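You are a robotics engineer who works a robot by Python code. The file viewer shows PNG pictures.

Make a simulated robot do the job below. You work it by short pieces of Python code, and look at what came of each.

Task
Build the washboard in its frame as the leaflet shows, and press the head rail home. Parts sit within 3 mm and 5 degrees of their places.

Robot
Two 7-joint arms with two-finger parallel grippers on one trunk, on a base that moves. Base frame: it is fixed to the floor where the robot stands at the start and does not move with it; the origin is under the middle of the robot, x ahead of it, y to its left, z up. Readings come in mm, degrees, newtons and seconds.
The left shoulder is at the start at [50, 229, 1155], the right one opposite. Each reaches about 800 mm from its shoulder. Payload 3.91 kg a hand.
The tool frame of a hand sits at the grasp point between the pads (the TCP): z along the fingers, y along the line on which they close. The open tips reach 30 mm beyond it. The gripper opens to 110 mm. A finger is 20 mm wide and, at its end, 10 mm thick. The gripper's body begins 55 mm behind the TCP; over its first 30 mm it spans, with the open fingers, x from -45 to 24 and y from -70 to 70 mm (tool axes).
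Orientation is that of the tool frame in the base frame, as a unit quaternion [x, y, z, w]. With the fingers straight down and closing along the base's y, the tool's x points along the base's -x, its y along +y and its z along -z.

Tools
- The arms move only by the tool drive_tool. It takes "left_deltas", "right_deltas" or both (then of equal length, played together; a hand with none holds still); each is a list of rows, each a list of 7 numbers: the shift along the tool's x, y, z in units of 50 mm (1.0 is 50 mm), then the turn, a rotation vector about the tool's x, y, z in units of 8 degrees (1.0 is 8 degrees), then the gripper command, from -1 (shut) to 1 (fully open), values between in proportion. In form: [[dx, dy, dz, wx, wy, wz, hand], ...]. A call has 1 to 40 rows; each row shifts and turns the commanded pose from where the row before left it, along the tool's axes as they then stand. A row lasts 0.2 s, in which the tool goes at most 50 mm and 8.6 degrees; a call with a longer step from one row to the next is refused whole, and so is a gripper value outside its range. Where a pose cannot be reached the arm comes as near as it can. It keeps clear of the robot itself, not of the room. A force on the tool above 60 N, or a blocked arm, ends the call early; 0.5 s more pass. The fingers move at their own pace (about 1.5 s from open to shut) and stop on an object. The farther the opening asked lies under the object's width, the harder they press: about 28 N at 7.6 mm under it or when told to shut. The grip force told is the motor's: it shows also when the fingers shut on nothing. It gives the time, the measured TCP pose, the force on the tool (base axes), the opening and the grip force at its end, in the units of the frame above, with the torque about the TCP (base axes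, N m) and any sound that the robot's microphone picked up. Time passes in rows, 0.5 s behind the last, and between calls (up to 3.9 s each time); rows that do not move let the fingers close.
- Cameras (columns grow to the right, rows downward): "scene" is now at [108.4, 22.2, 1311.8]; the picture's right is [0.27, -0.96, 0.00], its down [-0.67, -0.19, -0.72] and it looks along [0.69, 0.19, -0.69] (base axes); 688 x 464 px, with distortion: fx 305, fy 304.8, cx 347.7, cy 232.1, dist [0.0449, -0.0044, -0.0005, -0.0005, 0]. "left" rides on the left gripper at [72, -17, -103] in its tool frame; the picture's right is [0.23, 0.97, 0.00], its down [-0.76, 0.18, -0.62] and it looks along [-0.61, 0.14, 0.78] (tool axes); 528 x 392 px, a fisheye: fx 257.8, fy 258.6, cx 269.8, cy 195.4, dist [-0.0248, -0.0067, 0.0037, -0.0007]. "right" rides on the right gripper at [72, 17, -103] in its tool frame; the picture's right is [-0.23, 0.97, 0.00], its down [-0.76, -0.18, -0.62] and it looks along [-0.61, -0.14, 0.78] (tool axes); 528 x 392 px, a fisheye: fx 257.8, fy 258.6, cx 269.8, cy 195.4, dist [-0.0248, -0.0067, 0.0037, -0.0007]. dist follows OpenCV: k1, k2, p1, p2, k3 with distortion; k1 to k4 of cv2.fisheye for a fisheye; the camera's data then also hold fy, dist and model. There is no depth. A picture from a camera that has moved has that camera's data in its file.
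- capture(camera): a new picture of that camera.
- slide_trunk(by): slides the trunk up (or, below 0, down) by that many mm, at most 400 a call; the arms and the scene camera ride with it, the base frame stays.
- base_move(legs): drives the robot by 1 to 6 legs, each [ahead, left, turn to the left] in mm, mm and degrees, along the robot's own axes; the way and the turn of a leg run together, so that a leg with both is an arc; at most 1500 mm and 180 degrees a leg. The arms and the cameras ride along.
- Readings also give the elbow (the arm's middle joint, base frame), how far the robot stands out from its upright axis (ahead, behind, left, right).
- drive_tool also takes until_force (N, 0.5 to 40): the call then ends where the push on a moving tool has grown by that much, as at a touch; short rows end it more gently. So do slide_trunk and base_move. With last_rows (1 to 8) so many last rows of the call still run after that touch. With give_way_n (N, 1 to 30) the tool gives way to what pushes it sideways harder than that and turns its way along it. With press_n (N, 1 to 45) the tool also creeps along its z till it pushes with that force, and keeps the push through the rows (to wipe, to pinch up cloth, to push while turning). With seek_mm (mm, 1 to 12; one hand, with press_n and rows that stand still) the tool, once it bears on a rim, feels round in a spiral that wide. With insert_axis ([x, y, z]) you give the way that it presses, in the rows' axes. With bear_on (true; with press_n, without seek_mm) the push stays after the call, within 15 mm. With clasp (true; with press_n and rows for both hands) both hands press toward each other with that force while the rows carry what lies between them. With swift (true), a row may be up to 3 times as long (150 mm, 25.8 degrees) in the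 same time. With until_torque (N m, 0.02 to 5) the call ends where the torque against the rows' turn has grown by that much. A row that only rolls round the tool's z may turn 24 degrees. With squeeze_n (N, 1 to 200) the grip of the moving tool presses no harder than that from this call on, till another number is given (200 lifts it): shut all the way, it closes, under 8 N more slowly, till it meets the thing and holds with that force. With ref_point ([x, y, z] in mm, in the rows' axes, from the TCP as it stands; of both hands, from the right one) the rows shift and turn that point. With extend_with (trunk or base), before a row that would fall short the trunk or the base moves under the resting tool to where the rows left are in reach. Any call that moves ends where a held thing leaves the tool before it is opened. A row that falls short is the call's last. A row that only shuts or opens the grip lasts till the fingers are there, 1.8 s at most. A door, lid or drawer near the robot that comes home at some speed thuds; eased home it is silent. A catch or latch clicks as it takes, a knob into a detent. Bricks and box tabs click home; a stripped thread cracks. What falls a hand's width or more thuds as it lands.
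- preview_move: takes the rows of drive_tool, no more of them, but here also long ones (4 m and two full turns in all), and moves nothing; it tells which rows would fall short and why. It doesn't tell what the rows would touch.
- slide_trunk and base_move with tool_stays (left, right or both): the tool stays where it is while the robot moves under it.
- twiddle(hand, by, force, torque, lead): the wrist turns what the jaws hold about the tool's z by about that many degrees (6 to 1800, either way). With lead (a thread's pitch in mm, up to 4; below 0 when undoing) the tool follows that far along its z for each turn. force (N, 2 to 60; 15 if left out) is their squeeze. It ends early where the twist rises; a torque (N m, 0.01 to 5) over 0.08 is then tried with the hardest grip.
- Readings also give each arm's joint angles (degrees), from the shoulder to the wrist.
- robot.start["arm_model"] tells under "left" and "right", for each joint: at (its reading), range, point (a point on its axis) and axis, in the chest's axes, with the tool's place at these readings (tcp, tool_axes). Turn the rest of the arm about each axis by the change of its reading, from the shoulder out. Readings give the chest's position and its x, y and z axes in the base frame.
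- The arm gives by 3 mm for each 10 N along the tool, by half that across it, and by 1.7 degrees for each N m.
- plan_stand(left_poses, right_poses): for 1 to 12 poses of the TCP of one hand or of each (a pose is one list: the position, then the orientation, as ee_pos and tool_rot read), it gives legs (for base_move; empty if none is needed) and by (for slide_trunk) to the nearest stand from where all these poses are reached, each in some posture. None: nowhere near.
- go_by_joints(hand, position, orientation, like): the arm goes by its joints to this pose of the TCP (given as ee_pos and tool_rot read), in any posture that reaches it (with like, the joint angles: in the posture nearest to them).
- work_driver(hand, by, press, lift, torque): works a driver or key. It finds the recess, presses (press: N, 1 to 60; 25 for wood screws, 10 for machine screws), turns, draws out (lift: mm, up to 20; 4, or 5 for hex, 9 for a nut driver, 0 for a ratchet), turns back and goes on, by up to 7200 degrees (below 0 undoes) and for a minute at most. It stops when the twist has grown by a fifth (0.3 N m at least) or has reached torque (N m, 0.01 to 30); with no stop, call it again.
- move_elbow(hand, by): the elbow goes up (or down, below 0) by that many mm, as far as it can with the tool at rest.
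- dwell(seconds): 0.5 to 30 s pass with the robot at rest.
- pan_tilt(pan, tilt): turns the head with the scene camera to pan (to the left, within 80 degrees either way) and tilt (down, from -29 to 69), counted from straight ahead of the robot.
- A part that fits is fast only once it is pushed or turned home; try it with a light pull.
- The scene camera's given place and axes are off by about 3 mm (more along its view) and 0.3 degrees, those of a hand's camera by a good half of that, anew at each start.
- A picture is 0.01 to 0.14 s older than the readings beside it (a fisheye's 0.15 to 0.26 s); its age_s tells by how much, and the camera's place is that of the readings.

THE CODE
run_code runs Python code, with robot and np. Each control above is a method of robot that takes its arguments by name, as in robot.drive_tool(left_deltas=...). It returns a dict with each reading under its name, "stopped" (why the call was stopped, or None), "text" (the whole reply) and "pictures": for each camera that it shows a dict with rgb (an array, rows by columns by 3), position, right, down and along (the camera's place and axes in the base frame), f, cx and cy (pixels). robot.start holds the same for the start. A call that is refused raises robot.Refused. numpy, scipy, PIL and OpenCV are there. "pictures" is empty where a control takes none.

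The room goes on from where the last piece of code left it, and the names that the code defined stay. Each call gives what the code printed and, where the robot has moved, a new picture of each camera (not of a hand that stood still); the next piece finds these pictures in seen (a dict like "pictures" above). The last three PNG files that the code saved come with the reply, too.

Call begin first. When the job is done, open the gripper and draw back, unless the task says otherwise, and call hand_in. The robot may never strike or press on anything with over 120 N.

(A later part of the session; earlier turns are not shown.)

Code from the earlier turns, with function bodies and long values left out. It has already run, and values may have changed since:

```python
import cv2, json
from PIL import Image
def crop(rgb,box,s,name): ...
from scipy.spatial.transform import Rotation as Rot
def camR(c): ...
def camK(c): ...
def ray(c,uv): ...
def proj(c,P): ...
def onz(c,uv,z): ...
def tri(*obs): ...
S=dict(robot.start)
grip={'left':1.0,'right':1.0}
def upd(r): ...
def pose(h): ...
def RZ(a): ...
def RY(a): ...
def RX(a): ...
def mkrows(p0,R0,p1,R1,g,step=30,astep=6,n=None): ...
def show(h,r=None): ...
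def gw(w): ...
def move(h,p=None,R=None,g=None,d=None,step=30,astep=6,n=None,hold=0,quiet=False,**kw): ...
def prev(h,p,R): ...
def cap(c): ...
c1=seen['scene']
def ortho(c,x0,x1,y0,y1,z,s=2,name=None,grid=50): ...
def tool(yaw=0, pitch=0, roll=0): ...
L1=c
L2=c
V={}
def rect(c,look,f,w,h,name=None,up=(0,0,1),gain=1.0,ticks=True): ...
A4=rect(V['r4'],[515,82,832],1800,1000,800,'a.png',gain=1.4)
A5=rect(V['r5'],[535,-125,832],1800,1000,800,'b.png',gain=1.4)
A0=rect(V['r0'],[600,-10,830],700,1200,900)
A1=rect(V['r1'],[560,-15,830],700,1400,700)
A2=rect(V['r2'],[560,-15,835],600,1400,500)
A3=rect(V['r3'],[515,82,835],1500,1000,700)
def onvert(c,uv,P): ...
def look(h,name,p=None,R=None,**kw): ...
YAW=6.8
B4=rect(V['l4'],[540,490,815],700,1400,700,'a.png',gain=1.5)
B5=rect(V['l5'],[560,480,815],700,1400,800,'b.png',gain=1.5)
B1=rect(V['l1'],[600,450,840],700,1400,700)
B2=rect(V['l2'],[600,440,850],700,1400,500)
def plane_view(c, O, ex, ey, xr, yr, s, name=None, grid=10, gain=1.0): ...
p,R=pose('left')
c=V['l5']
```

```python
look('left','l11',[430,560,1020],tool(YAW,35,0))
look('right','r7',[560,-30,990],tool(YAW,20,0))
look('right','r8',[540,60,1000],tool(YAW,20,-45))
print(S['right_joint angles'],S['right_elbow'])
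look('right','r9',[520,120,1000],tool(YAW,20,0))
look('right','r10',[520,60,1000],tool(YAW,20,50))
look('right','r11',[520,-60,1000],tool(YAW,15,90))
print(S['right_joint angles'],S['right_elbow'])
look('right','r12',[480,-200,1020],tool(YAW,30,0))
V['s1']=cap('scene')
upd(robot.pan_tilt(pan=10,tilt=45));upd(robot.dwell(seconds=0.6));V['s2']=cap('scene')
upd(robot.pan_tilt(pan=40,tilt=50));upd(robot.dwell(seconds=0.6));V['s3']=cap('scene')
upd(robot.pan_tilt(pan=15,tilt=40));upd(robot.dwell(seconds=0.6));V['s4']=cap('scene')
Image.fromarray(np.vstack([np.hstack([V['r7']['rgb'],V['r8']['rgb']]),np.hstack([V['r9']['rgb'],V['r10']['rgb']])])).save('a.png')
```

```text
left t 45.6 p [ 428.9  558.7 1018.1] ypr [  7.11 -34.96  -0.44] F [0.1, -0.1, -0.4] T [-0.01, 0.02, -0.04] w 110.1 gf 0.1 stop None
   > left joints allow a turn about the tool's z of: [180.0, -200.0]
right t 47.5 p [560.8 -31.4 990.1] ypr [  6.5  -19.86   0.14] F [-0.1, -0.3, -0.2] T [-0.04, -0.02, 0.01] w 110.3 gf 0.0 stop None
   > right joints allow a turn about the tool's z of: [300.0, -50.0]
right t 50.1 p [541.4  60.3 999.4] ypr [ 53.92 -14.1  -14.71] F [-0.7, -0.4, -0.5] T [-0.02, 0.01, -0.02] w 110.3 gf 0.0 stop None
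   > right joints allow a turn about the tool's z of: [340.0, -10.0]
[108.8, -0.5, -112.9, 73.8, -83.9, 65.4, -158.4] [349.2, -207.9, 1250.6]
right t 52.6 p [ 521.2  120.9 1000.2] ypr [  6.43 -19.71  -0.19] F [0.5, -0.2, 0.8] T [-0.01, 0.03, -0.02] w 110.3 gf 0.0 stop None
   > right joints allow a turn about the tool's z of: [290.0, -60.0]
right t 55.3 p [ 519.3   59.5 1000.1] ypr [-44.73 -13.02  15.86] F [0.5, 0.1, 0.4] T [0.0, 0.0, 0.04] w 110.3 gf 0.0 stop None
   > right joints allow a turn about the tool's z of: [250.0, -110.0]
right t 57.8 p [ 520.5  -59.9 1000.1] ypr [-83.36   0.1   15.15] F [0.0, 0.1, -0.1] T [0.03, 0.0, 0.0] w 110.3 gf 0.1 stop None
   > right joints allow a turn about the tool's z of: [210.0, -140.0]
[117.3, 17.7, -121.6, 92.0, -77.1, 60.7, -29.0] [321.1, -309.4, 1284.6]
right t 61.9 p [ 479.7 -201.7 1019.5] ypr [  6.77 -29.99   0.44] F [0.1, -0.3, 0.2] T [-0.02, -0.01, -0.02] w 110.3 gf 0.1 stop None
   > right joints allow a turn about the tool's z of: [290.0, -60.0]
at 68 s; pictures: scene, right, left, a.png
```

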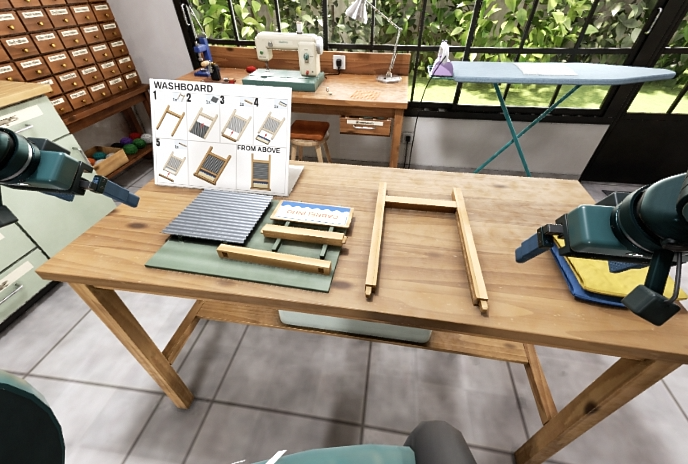

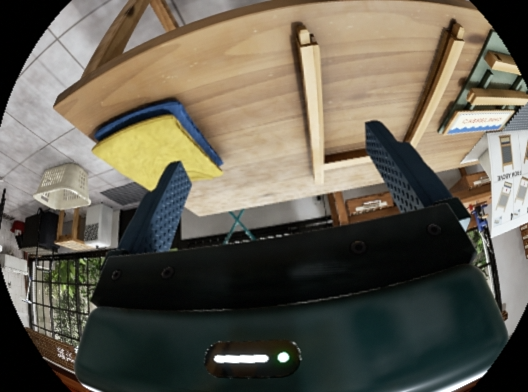

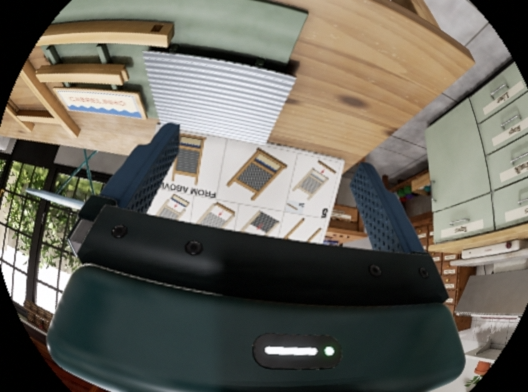

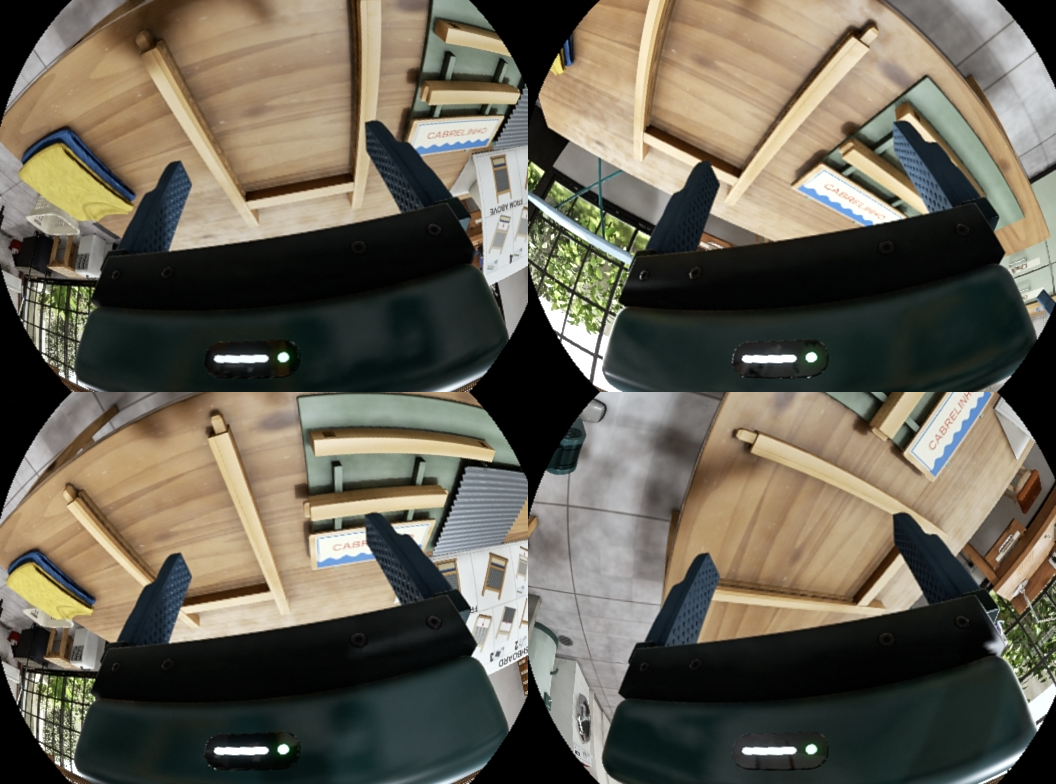

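```python
from scipy.optimize import least_squares
import itertools
V['lA']=L1;V['lB']=L2
def gmask(c,name):
    h,w=c['rgb'].shape[:2]; m=np.full((h,w),255,np.uint8)
    if name[0]=='s': return m
    if name[0]=='l': poly=[(0,230),(60,225),(80,190),(100,185),(125,148),(165,116),(186,118),(186,160),(160,212),(362,232),(345,185),(348,160),(372,155),(400,190),(425,245),(450,255),(528,260),(528,392),(0,392)]
    else: poly=[(0,260),(95,250),(115,240),(135,200),(172,155),(186,155),(197,182),(182,240),(388,210),(360,155),(358,118),(382,115),(420,148),(445,190),(475,200),(485,255),(528,260),(528,392),(0,392)]
    cv2.fillPoly(m,[np.array(poly,np.int32)],0)
    yy,xx=np.mgrid[:h,:w]; m[np.hypot(xx-c['cx'],yy-c['cy'])>265]=0; m[:4]=0
    return m
sift=cv2.SIFT_create(contrastThreshold=0.012)
e1=np.array([np.cos(np.radians(YAW)),np.sin(np.radians(YAW)),0]);e2=np.array([-e1[1],e1[0],0]);e3=np.array([0,0,1.])
lb=onz(c1,(353,252),800); lup=np.array([905,400,1085])-lb; lup-=e2*lup.dot(e2); lup/=np.linalg.norm(lup)
planes={'tab':(np.array([400,0,812.]),-e2,-e1,(-800,450),(-650,0),1.0),'leaf':(lb,-e2,-lup,(-440,20),(-330,10),1.0)}
FE={}
for n,c in V.items():
    g=cv2.cvtColor(c['rgb'],cv2.COLOR_RGB2GRAY); m=gmask(c,n); F={}
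    k,d=sift.detectAndCompute(cv2.resize(g,None,fx=2,fy=2,interpolation=cv2.INTER_CUBIC),cv2.resize(m,None,fx=2,fy=2,interpolation=cv2.INTER_NEAREST))
    F['raw']=((np.array([q.pt for q in k])-0.25+0.5)/2-0.5,d)
    for pn,(O,ex,ey,xr,yr,s) in planes.items():
        X,Y=np.meshgrid(np.arange(*xr,1/s),np.arange(*yr,1/s))
        P=O+X.reshape(-1,1)*ex+Y.reshape(-1,1)*ey
        uv=proj(c,P).reshape(X.shape+(2,)).astype(np.float32)
        im=cv2.remap(g,uv[...,0],uv[...,1],cv2.INTER_CUBIC); mm=cv2.remap(m,uv[...,0],uv[...,1],cv2.INTER_NEAREST)
        mm[(((P-c['position'])@c['along'])<0).reshape(X.shape)]=0
        k,d=sift.detectAndCompute(im,cv2.erode(mm,np.ones((7,7),np.uint8)))
        if len(k)>5:
            keep=[i for i,q in enumerate(k) if q.size<14]
            pt=np.array([k[i].pt for i in keep])-0.25
            if len(keep)>5: F[pn]=(proj(c,O+(pt[:,:1]/s+xr[0])*ex+(pt[:,1:]/s+yr[0])*ey),d[keep])
    FE[n]=F
bf=cv2.BFMatcher(); M=[]
for a,b in itertools.combinations(V,2):
    ca,cb=V[a],V[b]; base=cb['position']-ca['position']
    if np.linalg.norm(base)<40: continue
    for pn in FE[a]:
        if pn not in FE[b]: continue
        (pa,da),(pb,db)=FE[a][pn],FE[b][pn]
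        mt=[m for m,n_ in bf.knnMatch(da,db,k=2) if m.distance<0.7*n_.distance]
        if not mt: continue
        ra=ray(ca,pa[[m.queryIdx for m in mt]]); rb=ray(cb,pb[[m.trainIdx for m in mt]])
        nn=np.cross(ra,rb); num=nn@base
        den=np.sqrt((np.cross(base,ra)**2).sum(1)+(np.cross(base,rb)**2).sum(1))
        ok=np.abs(num/den)*260<4
        for i in np.where(ok)[0]: M.append((a,b,ra[i]@camR(ca),rb[i]@camR(cb)))
from collections import Counter
print(len(M),Counter(m[0][0]+m[1][0] for m in M))
names=list(V); ia=np.array([names.index(m[0]) for m in M]); ib=np.array([names.index(m[1]) for m in M])
RA=np.array([m[2] for m in M]);RB=np.array([m[3] for m in M])
Rs=np.array([camR(V[n]) for n in names]);Ps=np.array([V[n]['position'] for n in names]);ci=np.array(['lrs'.index(n[0]) for n in names])
def res(x):
    cal=x[:18].reshape(3,6); pv=x[18:].reshape(-1,6); t=cal[ci]+pv
    R=Rs@Rot.from_rotvec(np.radians(t[:,3:])).as_matrix(); P=Ps+np.einsum('nij,nj->ni',Rs,t[:,:3])
    ra=np.einsum('nij,nj->ni',R[ia],RA); rb=np.einsum('nij,nj->ni',R[ib],RB); base=P[ib]-P[ia]
    e=(np.cross(ra,rb)*base).sum(1)/np.sqrt((np.cross(base,ra)**2).sum(1)+(np.cross(base,rb)**2).sum(1))*260/0.4
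    e=np.sign(e)*np.sqrt(np.log1p(e**2))
    return np.r_[e,(cal/[2.5,2.5,2.5,.3,.3,.3]).ravel(),(pv/[.25,.25,.25,.04,.04,.04]).ravel()]
x0=np.zeros(18+6*len(names)); sol=least_squares(res,x0,max_nfev=30)
print(np.median(np.abs(res(x0)[:len(M)])),np.median(np.abs(sol.fun[:len(M)])))
print(sol.x[:18].reshape(3,6)); cov=np.linalg.inv(sol.jac.T@sol.jac); print(np.sqrt(np.diag(cov))[:18].reshape(3,6))
print(np.abs(sol.x[18:].reshape(-1,6)).max(0))
```

```text
38441 Counter({'ll': 12282, 'rr': 8476, 'ls': 5755, 'lr': 3894, 'rs': 3241, 'rl': 1949, 'sl': 1910, 'ss': 934})
1.352974283510961 0.34873324248517057
[[ 0.21 -0.02 -2.33 -0.15 -0.09  0.12]
 [-1.13  0.11  1.08 -0.2   0.04  0.04]
 [ 2.4   5.26  2.6  -0.2   0.04 -0.22]]
[[0.15 0.19 0.21 0.02 0.02 0.02]
 [0.16 0.22 0.2  0.02 0.02 0.02]
 [0.29 0.3  0.35 0.03 0.03 0.03]]
[1.81 1.31 0.77 0.52 0.25 0.26]
at 68 s; pictures: none, as the robot has not moved
```

```python
CAL=dict(zip('lrs',sol.x[:18].reshape(3,6)))
def fix(c,k,extra=np.zeros(6)):
    if c.get('fixed'): return c
    t=CAL[k[0]]+extra; R=camR(c); d=dict(c); d['position']=c['position']+R@t[:3]
    R=R@Rot.from_rotvec(np.radians(t[3:])).as_matrix(); d['right'],d['down'],d['along']=R.T; d['fixed']=True; return d
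VR=dict(V); PV=sol.x[18:].reshape(-1,6)
for i,n in enumerate(names): V[n]=fix(VR[n],n,PV[i])
def cap(c): return fix(robot.capture(camera=c)['pictures'][c],c)
def rawuv(n,pc,uv): return (V[n],tuple(proj(VR[n],pc['position']+100*ray(pc,uv))))
mp={id(A0):'r0',id(A1):'r1',id(A2):'r2',id(A3):'r3',id(A4):'r4',id(A5):'r5',id(B1):'l1',id(B2):'l2',id(B4):'l4',id(B5):'l5'}
def tri2(*o): return tri(*[rawuv(mp[id(c)],c,uv) for c,uv in o])
G={}
for n,o in dict(
 LO=[(A0,(308,621)),(A1,(311,426)),(A2,(212,324)),(A3,(386,451)),(A4,(414,459))],
 LI=[(A0,(372,621)),(A1,(386,425)),(A2,(306,322)),(A3,(622,473)),(A4,(640,493))],
 RI=[(A0,(897,598)),(A1,(1080,414)),(A2,(1162,313)),(A5,(509,443))],
 RO=[(A0,(955,595)),(A1,(1151,412)),(A2,(1245,314)),(A5,(709,400))],
 RIb=[(A1,(1059,477)),(A2,(1150,412)),(A5,(510,668))],
 sNL=[(B4,(197,288)),(B5,(306,307)),(B1,(222,454))],
 sNR=[(B5,(1019,434)),(B1,(861,431))],
 sFL=[(B4,(427,152)),(B5,(565,89)),(B1,(405,272))],
 sFR=[(B4,(866,149)),(B5,(997,126)),(B1,(771,265))],
 bLbl=[(B4,(408,357)),(B5,(445,381)),(B1,(366,500))],
 bLbr=[(B4,(452,357)),(B5,(476,387)),(B1,(396,499))],
 bLtl=[(B4,(402,305)),(B5,(437,346)),(B1,(361,463))],
 bRbl=[(B4,(888,340)),(B5,(818,450)),(B1,(720,482))],
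 hNLt=[(B4,(989,294)),(B5,(833,497)),(B1,(750,478)),(B2,(694,322))],
 hFLt=[(B4,(951,265)),(B5,(846,432)),(B1,(745,445))],
 hNLb=[(B4,(978,411)),(B2,(695,416))]).items(): G[n],e=tri2(*o); print(n,G[n],e)
ims=[]
for h in('left','right'):
    p,R=pose(h); c=cap(h)
    ims.append(plane_view(c,p+R.apply([10,0,0]),R.apply([0,1,0]),R.apply([0,0,1]),(-90,90),(-30,40),7,gain=2))
Image.fromarray(np.vstack(ims)).save('a.png')
```

```text
LO [515.08  89.34 826.45] [0.4, 1.5, 0.5, 1.5, 1.1]
LI [516.27  67.85 827.25] [2.2, 1.2, 0.6, 3.3, 2.6]
RI [ 539.36 -126.71  826.71] [0.5, 0.3, 0.5, 1.3]
RO [ 542.63 -147.84  826.17] [0.4, 0.3, 0.6, 0.3]
RIb [ 539.9  -127.8   801.64] [0.2, 0.1, 0.2]
sNL [542.3  601.46 828.87] [0.8, 0.9, 1.1]
sNR [563.79 395.59 825.44] [0.2, 0.2]
sFL [740.51 621.59 829.45] [0.7, 1.7, 1.0]
sFR [752.64 410.81 830.75] [1.5, 1.2, 0.4]
bLbl [543.84 558.67 810.91] [0.2, 0.0, 0.1]
bLbr [545.57 549.22 810.07] [0.4, 0.4, 0.6]
bLtl [545.39 558.63 823.56] [0.6, 0.2, 0.3]
bRbl [554.81 443.75 810.71] [0.3, 0.2, 0.2]
hNLt [521.28 435.24 833.34] [1.7, 1.0, 1.1, 1.5]
hFLt [540.03 436.34 834.2 ] [0.2, 0.4, 0.4]
hNLb [519.39 434.22 809.17] [1.5, 1.1]
at 68 s; pictures: a.png
```

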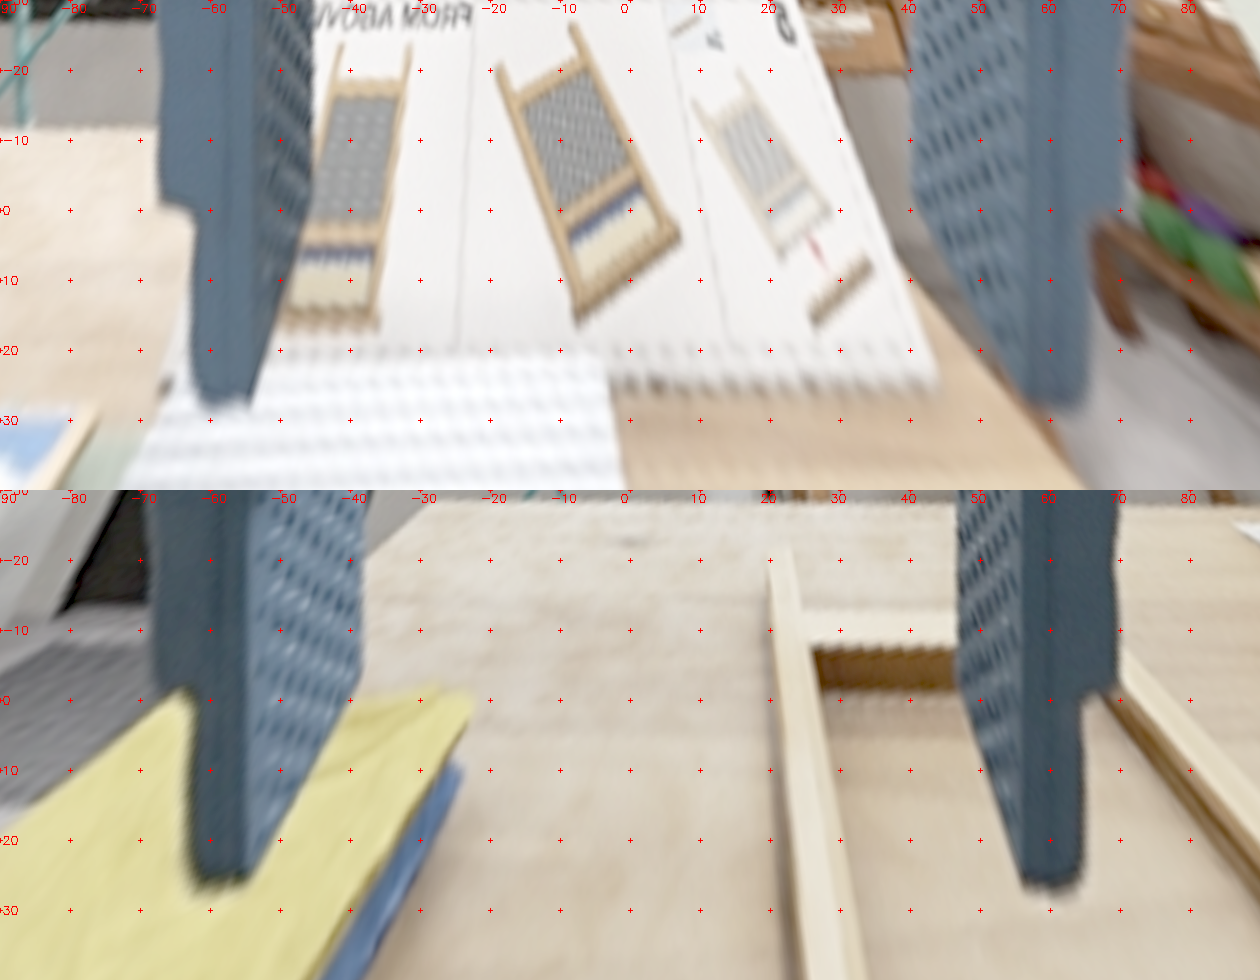

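```python
O=np.array([527.8,-29.4,0.])
def W(u,v,z): return O+u*e1+v*e2+z*e3
def toW(P): d=np.array(P,float)-O; return np.stack([d@e1,d@e2,d@e3],-1)
def top(c,z,ur,vr,s,name=None,grid=10,gain=1.0):
    # columns: -v, rows: -u  (labels are negated coordinates)
    return plane_view(c,W(0,0,z),-e2,-e1,(-vr[1],-vr[0]),(-ur[1],-ur[0]),s,name,grid,gain)
for n in G: print(n,toW(G[n]))
top(V['r7'],826.7,(-40,420),(-150,150),3,'a.png',20);
top(V['l8'],829,(50,320),(380,660),4,'b.png',20);
top(V['l10'],829,(0,280),(150,480),4,'c.png',20);
```

```text
LO [  1.43 119.41 826.45]
LI [  0.07  97.93 827.25]
RI [ -0.04 -98.   826.71]
RO [   0.71 -119.36  826.17]
RIb [  0.36 -99.14 801.64]
sNL [ 89.09 624.7  828.87]
sNR [ 86.05 417.74 825.44]
sFL [288.3  621.22 829.45]
sFR [275.38 410.49 830.75]
bLbl [ 85.56 582.04 810.91]
bLbr [ 86.16 572.45 810.07]
bLtl [ 87.09 581.81 823.56]
bRbl [ 82.84 466.63 810.71]
hNLt [ 48.54 462.15 833.34]
hFLt [ 67.28 461.01 834.2 ]
hNLb [ 46.55 461.36 809.17]
at 68 s; pictures: a.png, b.png, c.png
```

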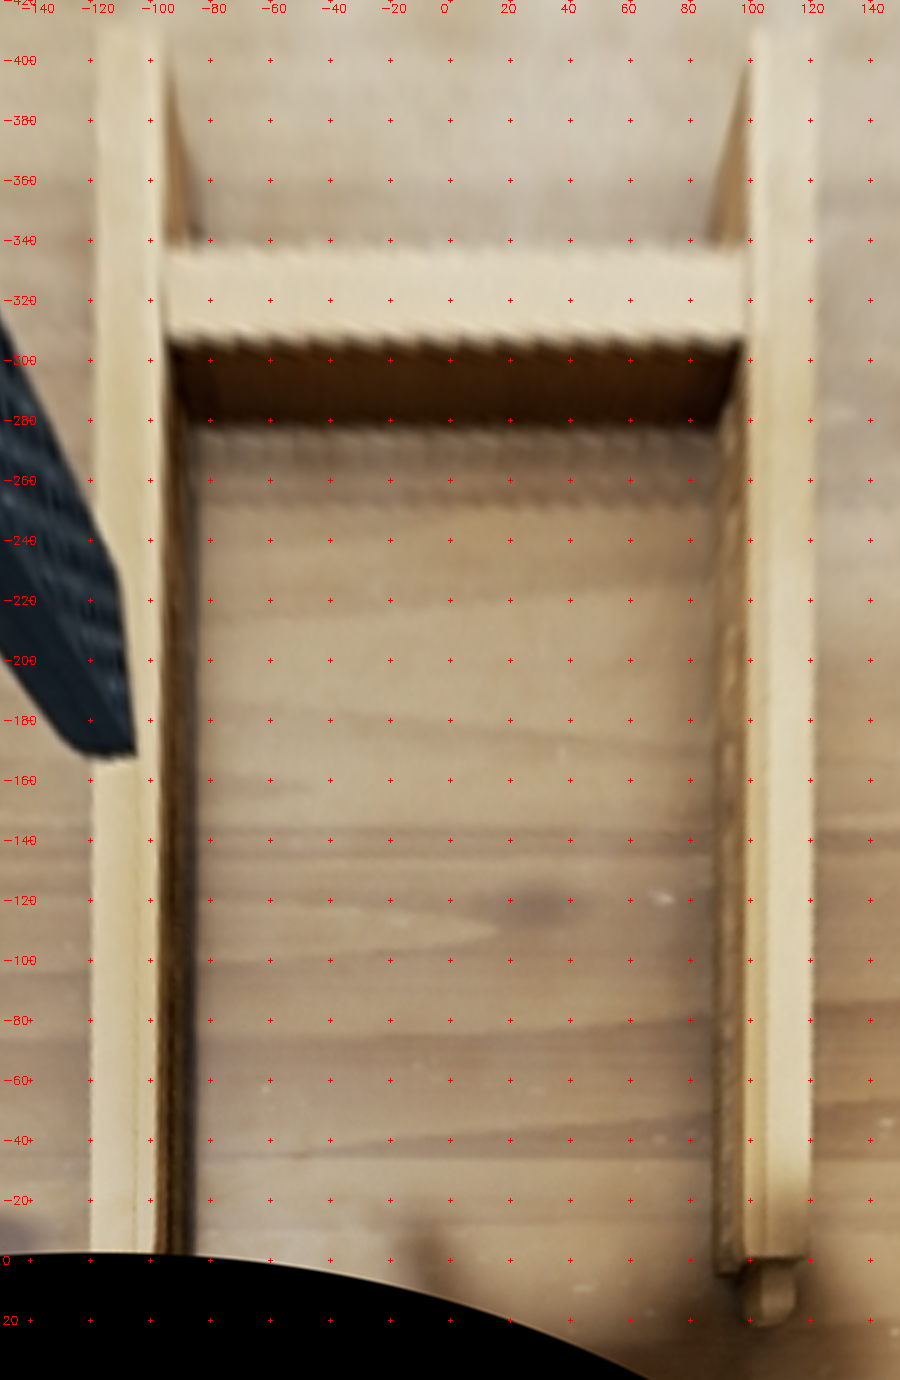

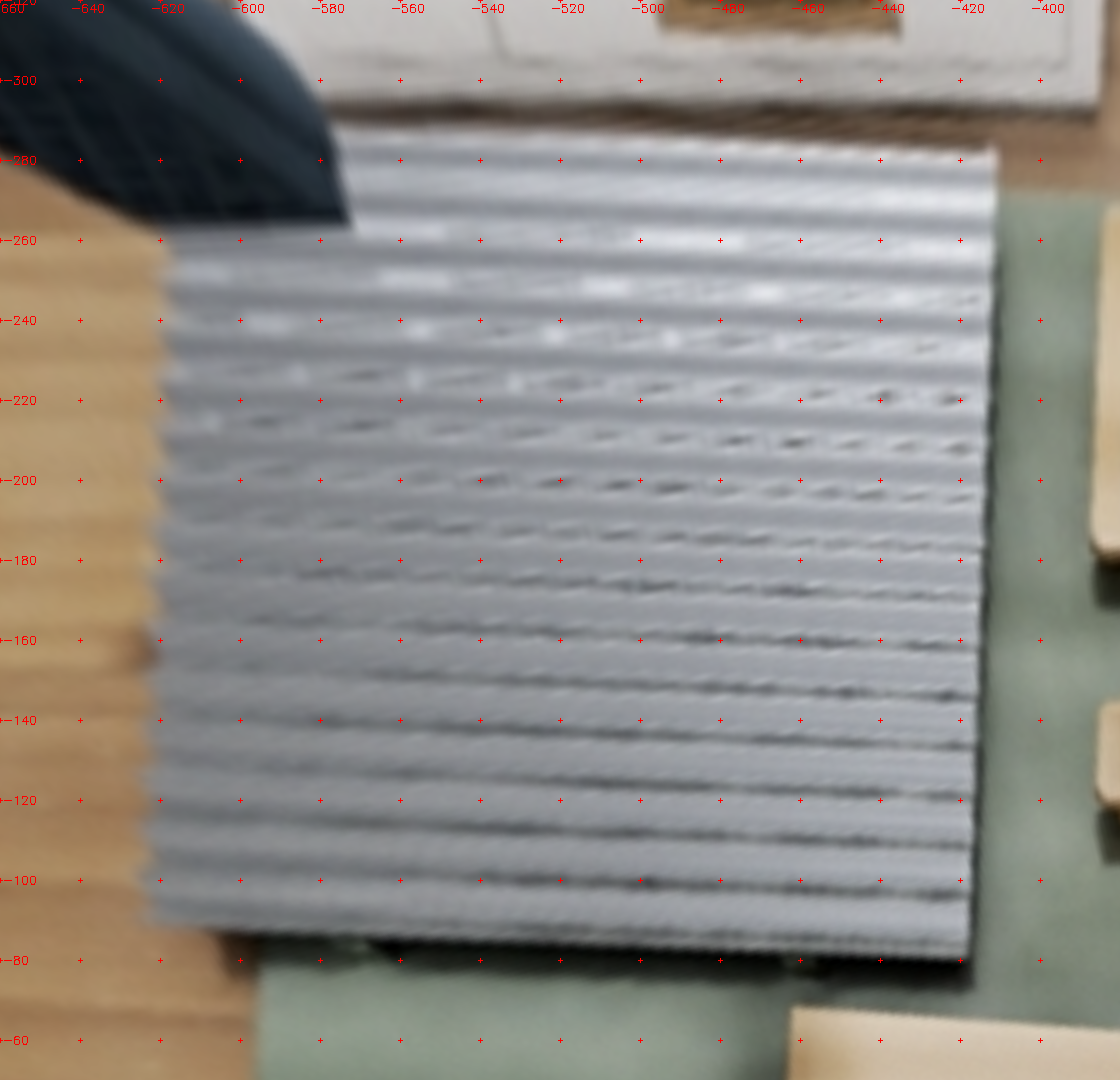

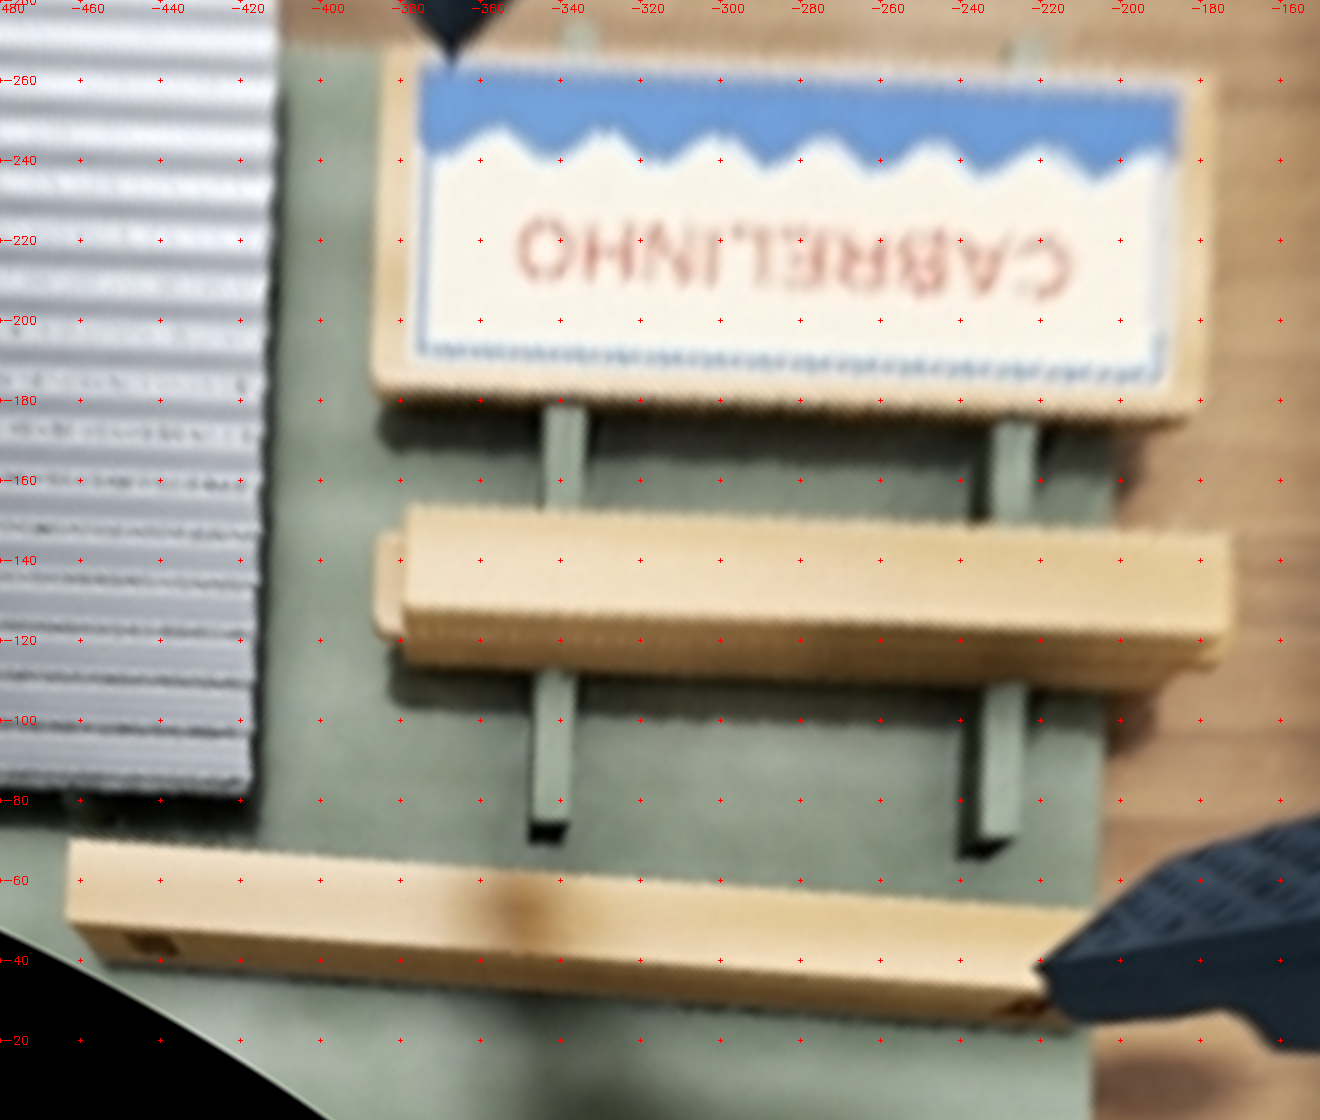

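```python
def showW(h):
    p,R=pose(h); z=R.apply([0,0,1]);x=R.apply([1,0,0]);y=R.apply([0,1,0])
    print('  W',toW(p),'x',toW(O+x).round(4).tolist(),'z',toW(O+z).round(4).tolist(),'J',S[h+'_joint angles'],'elb',S[h+'_elbow'])
Rp=tool(YAW-2.1,81,-90)
print(Rp.as_matrix())
prev('left',W(20,521,960),Rp)
r=move('left',W(20,521,960),Rp); showW('left')
upd(robot.pan_tilt(pan=35,tilt=45))
for a in [W(40,521,880),W(87,521,880)]: prev('left',a,Rp)
```

```text
[[ 0.08 -0.16  0.98]
 [-1.   -0.01  0.08]
 [-0.   -0.99 -0.16]]
every row is in reach
left t 71.9 p [485.6 491.6 959.2] ypr [ 94.77   0.05 -81.45] F [0.5, 0.7, -1.2] T [0.02, -0.02, 0.02] w 110.1 gf 0.1 stop None
   > left joints allow a turn about the tool's z of: [360.0, -240.0]
  W [ 19.79 522.33 959.2 ] x [-0.0354, -0.9994, 0.0008] z [0.9883, -0.0351, -0.1487] J [-0.7, 18.2, 36.2, 108.7, 53.7, -43.7, 57.8] elb [63.3, 341.4, 863.3]
every row is in reach
every row is in reach
at 73 s; pictures: scene, left
```

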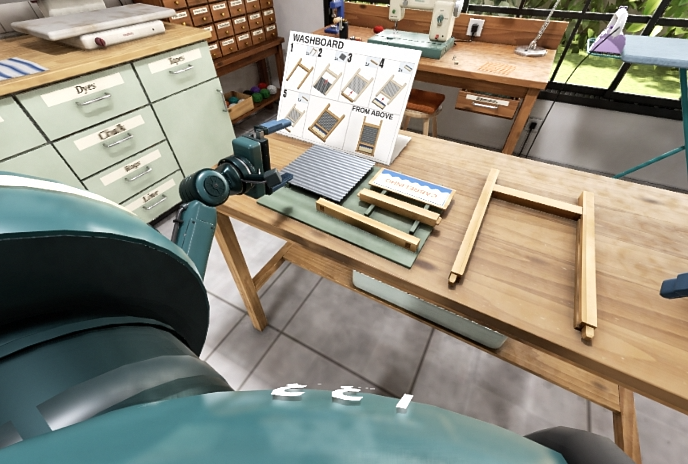

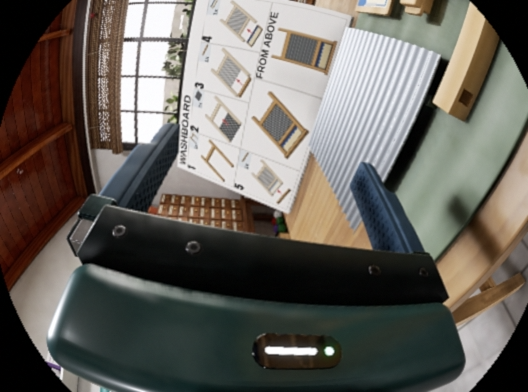

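```python
r=move('left',W(45,520,895),Rp,step=15); showW('left')
r=move('left',W(45,520,887),Rp,step=5,hold=2); showW('left')
r=move('left',W(45,520,874),Rp,step=1.0,until_force=2.5); showW('left')
```

```text
left t 74.6 p [511.7 490.9 896.2] ypr [ 94.61   0.1  -81.04] F [0.0, 0.1, -0.2] T [0.02, -0.01, 0.0] w 110.1 gf 0.0 stop None
   > left joints allow a turn about the tool's z of: [360.0, -230.0]
  W [ 45.62 518.55 896.2 ] x [-0.0383, -0.9993, 0.0017] z [0.9871, -0.0381, -0.1557] J [0.3, 17.4, 31.4, 96.6, 60.8, -34.1, 46.0] elb [68.2, 332.7, 863.8]
left t 75.4 p [510.  495.2 886.1] ypr [ 94.72   0.09 -80.93] F [0.1, 0.4, -0.1] T [0.03, 0.01, 0.01] w 110.1 gf 0.1 stop None
   > left joints allow a turn about the tool's z of: [360.0, -230.0]
  W [ 44.44 523.02 886.1 ] x [-0.0363, -0.9993, 0.0015] z [0.9868, -0.0361, -0.1577] J [-0.3, 17.6, 31.2, 95.3, 63.0, -33.0, 43.8] elb [65.0, 331.9, 864.2]
left t 78.5 p [511.4 492.2 879.1] ypr [ 94.61   0.1  -81.04] F [0.7, -0.6, 0.9] T [-0.03, -0.02, -0.04] w 110.0 gf 0.0 stop stopped in row 13 (left hand): the force on the tool changed by as much as was asked; the commanded pose now lies on the row's line, as far along as the tool got
   > left joints allow a turn about the tool's z of: [360.0, -230.0]
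   > stopped in row 13 (left hand): the force on the tool changed by as much as was asked; the commanded pose now lies on the row's line, as far along as the tool got
  W [ 45.47 519.87 879.1 ] x [-0.0383, -0.9993, 0.0017] z [0.9871, -0.0381, -0.1557] J [-0.4, 17.3, 30.6, 94.3, 64.2, -31.8, 42.0] elb [63.0, 334.0, 861.9]
at 78 s; pictures: scene, left
```

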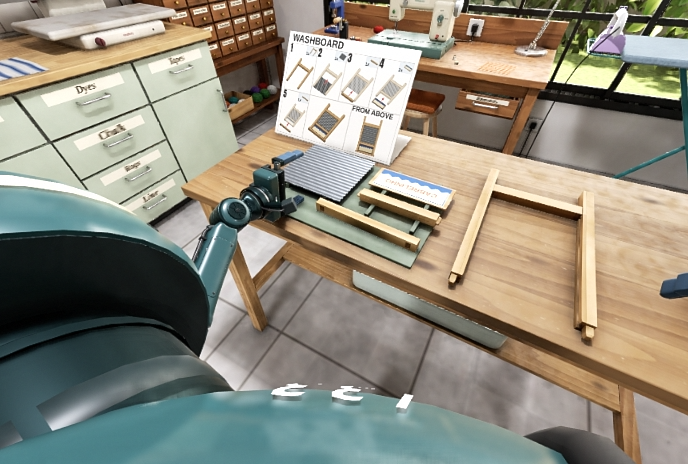

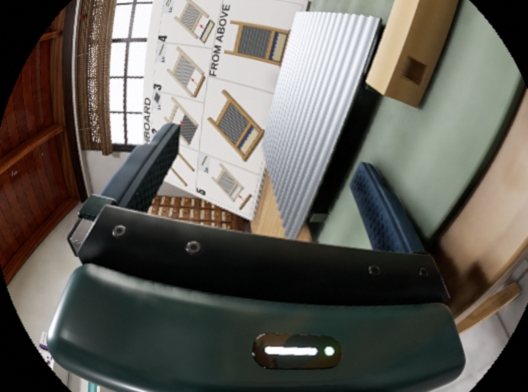

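```python
def step(h,dW=(0,0,0),rot=None,n=1,hold=0,**kw):
    p,R=pose(h); d=dW[0]*e1+dW[1]*e2+dW[2]*e3
    r=move(h,p+d,R if rot is None else rot*R,n=n,hold=hold,quiet=True,**kw); p2,R2=pose(h)
    print(h,'W',toW(p2),'moved',toW(p2)-toW(p),'F',S[h+'_force'],'T',S[h+'_wrist_torque'],'w',S[h+'_grip_width'],'STOP' if r['stopped'] else '')
    return r
step('left',(0,0,5),n=2)
step('left',(0,0,0))
step('left',(0,0,0),n=3)
step('left',(0,1,0))
step('left',(0,1,0))
step('left',(0,-2,0))
step('left',(2,0,0))
step('left',(0,0,-1))
step('left',(0,0,-1))
upd(robot.dwell(seconds=1)); showW('left')
```

```text
left W [ 45.05 519.72 883.  ] moved [-0.42 -0.15  3.9 ] F [0.7, -0.1, -0.3] T [0.02, 0.01, -0.01] w 110.1 
left W [ 45.15 519.71 883.  ] moved [ 0.1  -0.01  0.  ] F [-0.5, 0.3, 0.0] T [-0.02, 0.01, -0.03] w 110.1 
left W [ 45.15 519.71 882.9 ] moved [ 0.   0.  -0.1] F [-1.0, 0.2, 0.5] T [0.02, 0.03, 0.03] w 110.1 
left W [ 45.27 520.7  882.2 ] moved [ 0.12  0.99 -0.7 ] F [0.8, 0.8, 0.1] T [-0.01, 0.0, -0.01] w 110.1 
left W [ 45.35 521.4  882.4 ] moved [0.08 0.7  0.2 ] F [-0.2, -0.4, 0.1] T [-0.01, -0.02, -0.03] w 110.1 
left W [ 46.95 519.6  882.  ] moved [ 1.6 -1.8 -0.4] F [-0.4, 0.5, 0.0] T [-0.01, 0.0, 0.02] w 110.1 
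left W [ 47.92 520.08 883.5 ] moved [0.96 0.49 1.5 ] F [0.6, 0.3, 1.0] T [-0.01, -0.02, 0.0] w 110.1 
left W [ 48.04 519.47 881.  ] moved [ 0.13 -0.62 -2.5 ] F [-0.1, 0.1, 0.3] T [0.03, 0.0, 0.03] w 110.1 
left W [ 47.48 519.83 880.7 ] moved [-0.56  0.37 -0.3 ] F [-0.4, 0.2, 0.8] T [0.0, -0.01, 0.02] w 110.1 
  W [ 47.47 519.74 880.7 ] x [-0.0363, -0.9993, 0.0015] z [0.9868, -0.0361, -0.1577] J [0.1, 17.5, 30.5, 94.1, 63.6, -32.2, 42.7] elb [66.9, 335.1, 863.1]
at 84 s; pictures: scene
```

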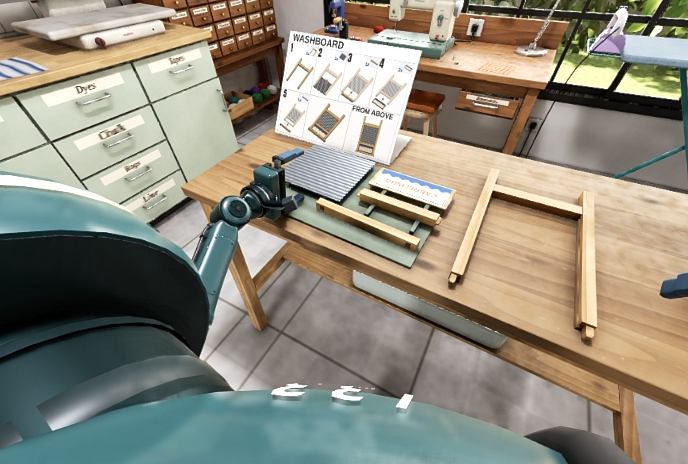

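```python
CMD={'left':(W(47.4,519.8,880.6),pose('left')[1]),'right':pose('right')}
def sync(h): CMD[h]=pose(h)
def move(h,p=None,R=None,g=None,d=None,step=30,astep=6,n=None,hold=0,quiet=False,**kw):
    p0,R0=CMD[h]
    p=p0.copy() if p is None else np.array(p,float)
    if d is not None: p=p+d[0]*e1+d[1]*e2+d[2]*e3
    if R is None: R=R0
    if g is not None: grip[h]=g
    rows=mkrows(p0,R0,p,R,grip[h],step,astep,n)+[[0,0,0,0,0,0,grip[h]]]*hold
    bad=False
    while rows:
        r=upd(robot.drive_tool(**{h+'_deltas':rows[:40]},**kw)); rows=rows[40:]
        if r['stopped'] or 'out of reach' in r['text']: bad=True; break
    if not bad: CMD[h]=(p,R)
    elif r['stopped'] and 'on the row' in r['text'] and np.linalg.norm(p-p0)>0.1:
        dp=p-p0; t=np.clip((pose(h)[0]-p0)@dp/(dp@dp),0,1)
        CMD[h]=(p0+t*dp,R0*Rot.from_rotvec(t*(R0.inv()*R).as_rotvec()))
    else: sync(h)
    if any(k in kw for k in('give_way_n','press_n')): sync(h)
    if not quiet: rep(h,r)
    return r
def rep(h,r=None):
    p,R=pose(h); er=np.degrees((R*CMD[h][1].inv()).as_rotvec())
    print(h,'t',S['t'],'W',toW(p),'err',toW(p)-toW(CMD[h][0]),'aerr',toW(O+er),'F',toW(O+np.array(S[h+'_force'])),'T',toW(O+np.array(S[h+'_wrist_torque'])),'w',S[h+'_grip_width'],'gf',S[h+'_grip_force'])
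    if r is not None:
        for l in r['text'].split('\n'):
            if not l.startswith(('left_','right_','t:','trunk travel','robot x','stands out','chest ','head pan','left joints allow','right joints allow')) and l.strip(): print('   >',l)
def prev(h,p,R,p0=None,R0=None):
    a,b=CMD[h]
    rows=mkrows(a,b,p,R,grip[h],45,8)
    if len(rows)>40: rows=mkrows(a,b,p,R,grip[h],n=40)
    print(robot.preview_move(**{h+'_deltas':rows})['text'])
move('left',W(55,520,879.6),Rp,step=3)
move('left',W(72,519.5,879.6),Rp,step=2,until_force=3)
c=cap('left'); rect(c,W(85,520,820),900,1200,800,'a.png',gain=1.5);
```

```text
left t 85.1 W [ 55.97 520.03 878.9 ] err [ 0.97  0.03 -0.7 ] aerr [-0.08  0.08  0.02] F [-0.06  0.31 -1.5 ] T [0. 0. 0.] w 110.1 gf 0.1
left t 87.3 W [ 73.97 519.8  879.1 ] err [ 1.97  0.3  -0.5 ] aerr [-0.08  0.08  0.02] F [-0.33 -1.07  0.2 ] T [-0.01  0.01 -0.01] w 110.1 gf 0.0
at 87 s; pictures: scene, left, a.png
```

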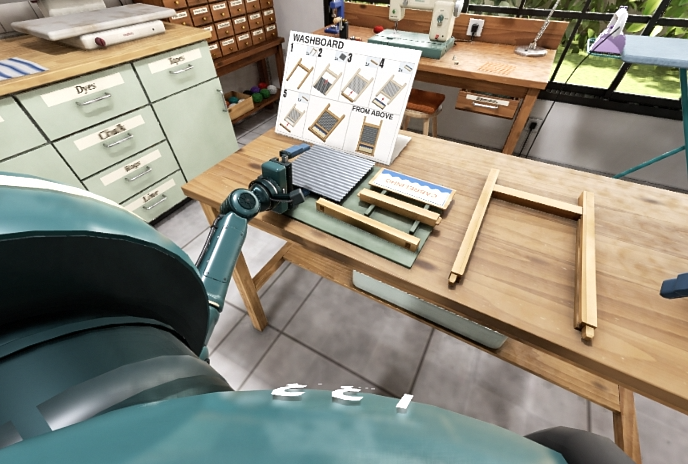

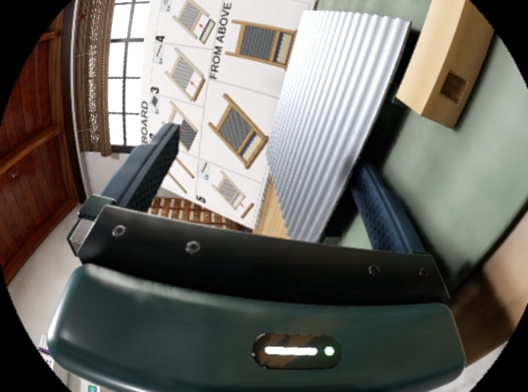

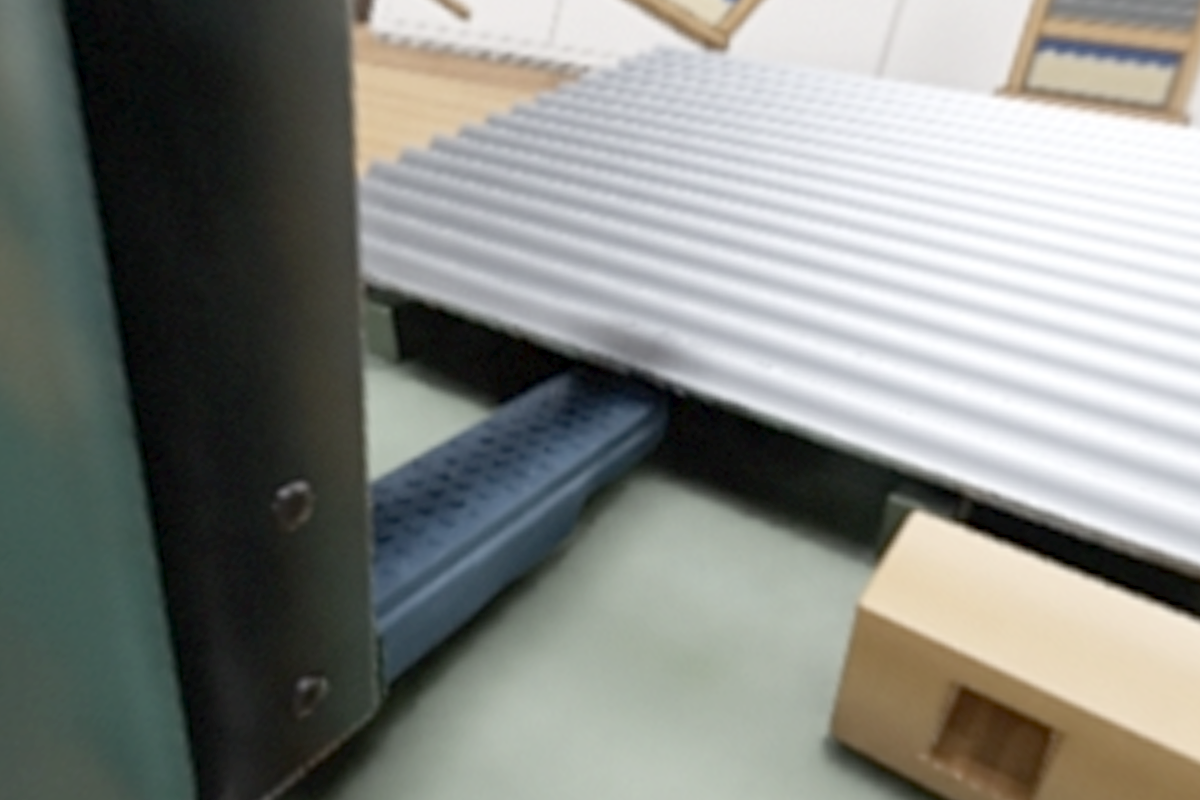

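```python
s_a=cap('scene')
move('left',W(86,519,879.4),Rp,step=2,until_force=3)
c=cap('left'); rect(c,W(85,520,820),900,1000,600,'a.png',gain=1.5)
top(c,829,(60,300),(400,640),3,'b.png',20)
s_b=cap('scene')
a=top(s_a,829,(60,320),(380,660),2);b=top(s_b,829,(60,320),(380,660),2)
Image.fromarray(np.hstack([a,b])).save('c.png')
```

```text
left t 89.4 W [ 85.75 518.09 879.1 ] err [-0.25 -0.91 -0.3 ] aerr [-0.1  -0.04 -0.09] F [0.15 0.39 0.3 ] T [0.01 0.03 0.  ] w 110.1 gf 0.0
at 89 s; pictures: scene, left, a.png, b.png, c.png
```

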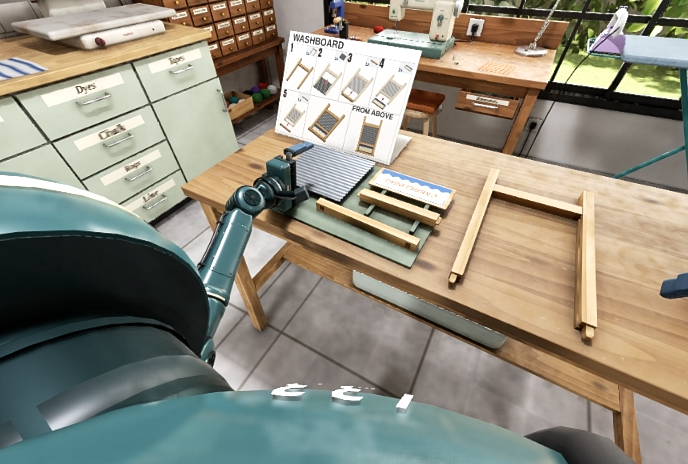

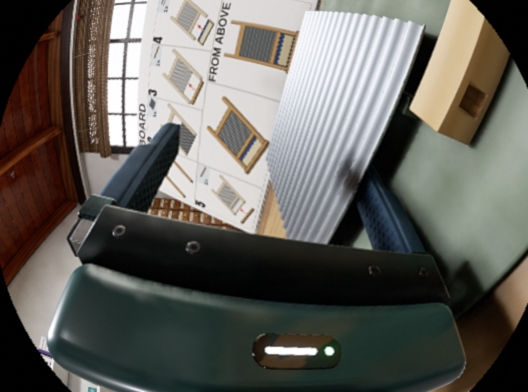

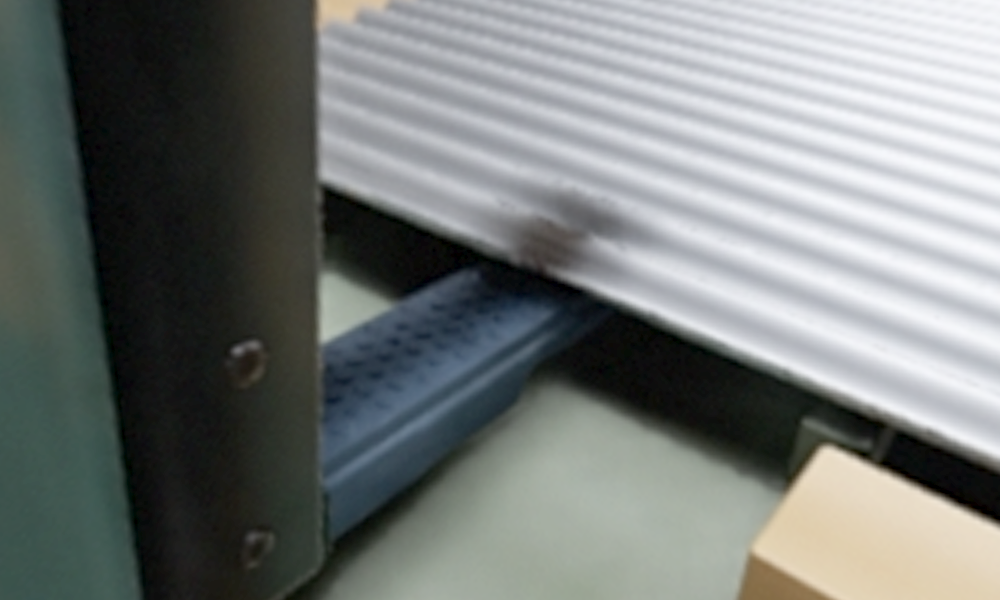

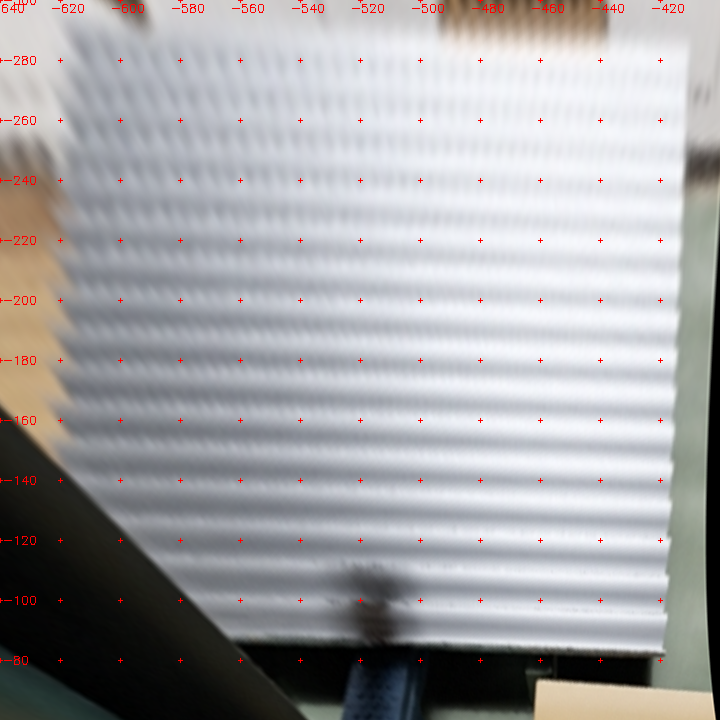

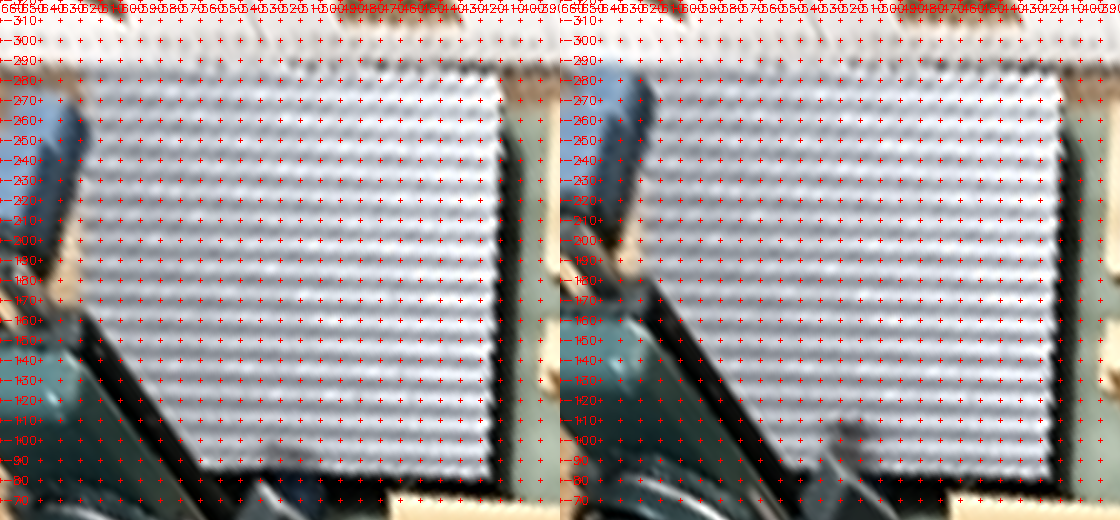

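```python
move('left',W(95,518.7,879.2),Rp,step=1.5,until_force=3)
c=cap('left'); rect(c,W(85,520,820),900,1000,600,'a.png',gain=1.5)
s_b=cap('scene')
a=top(s_a,829,(60,320),(380,660),2,grid=20);b=top(s_b,829,(60,320),(380,660),2,grid=20)
Image.fromarray(np.hstack([a,b])).save('c.png')
```

```text
left t 91.1 W [ 94.34 519.18 879.2 ] err [-0.66  0.48  0.  ] aerr [-0.08  0.08  0.02] F [-0.73 -0.22 -0.3 ] T [0.02 0.03 0.01] w 110.1 gf 0.1
at 91 s; pictures: scene, left, a.png, c.png
```

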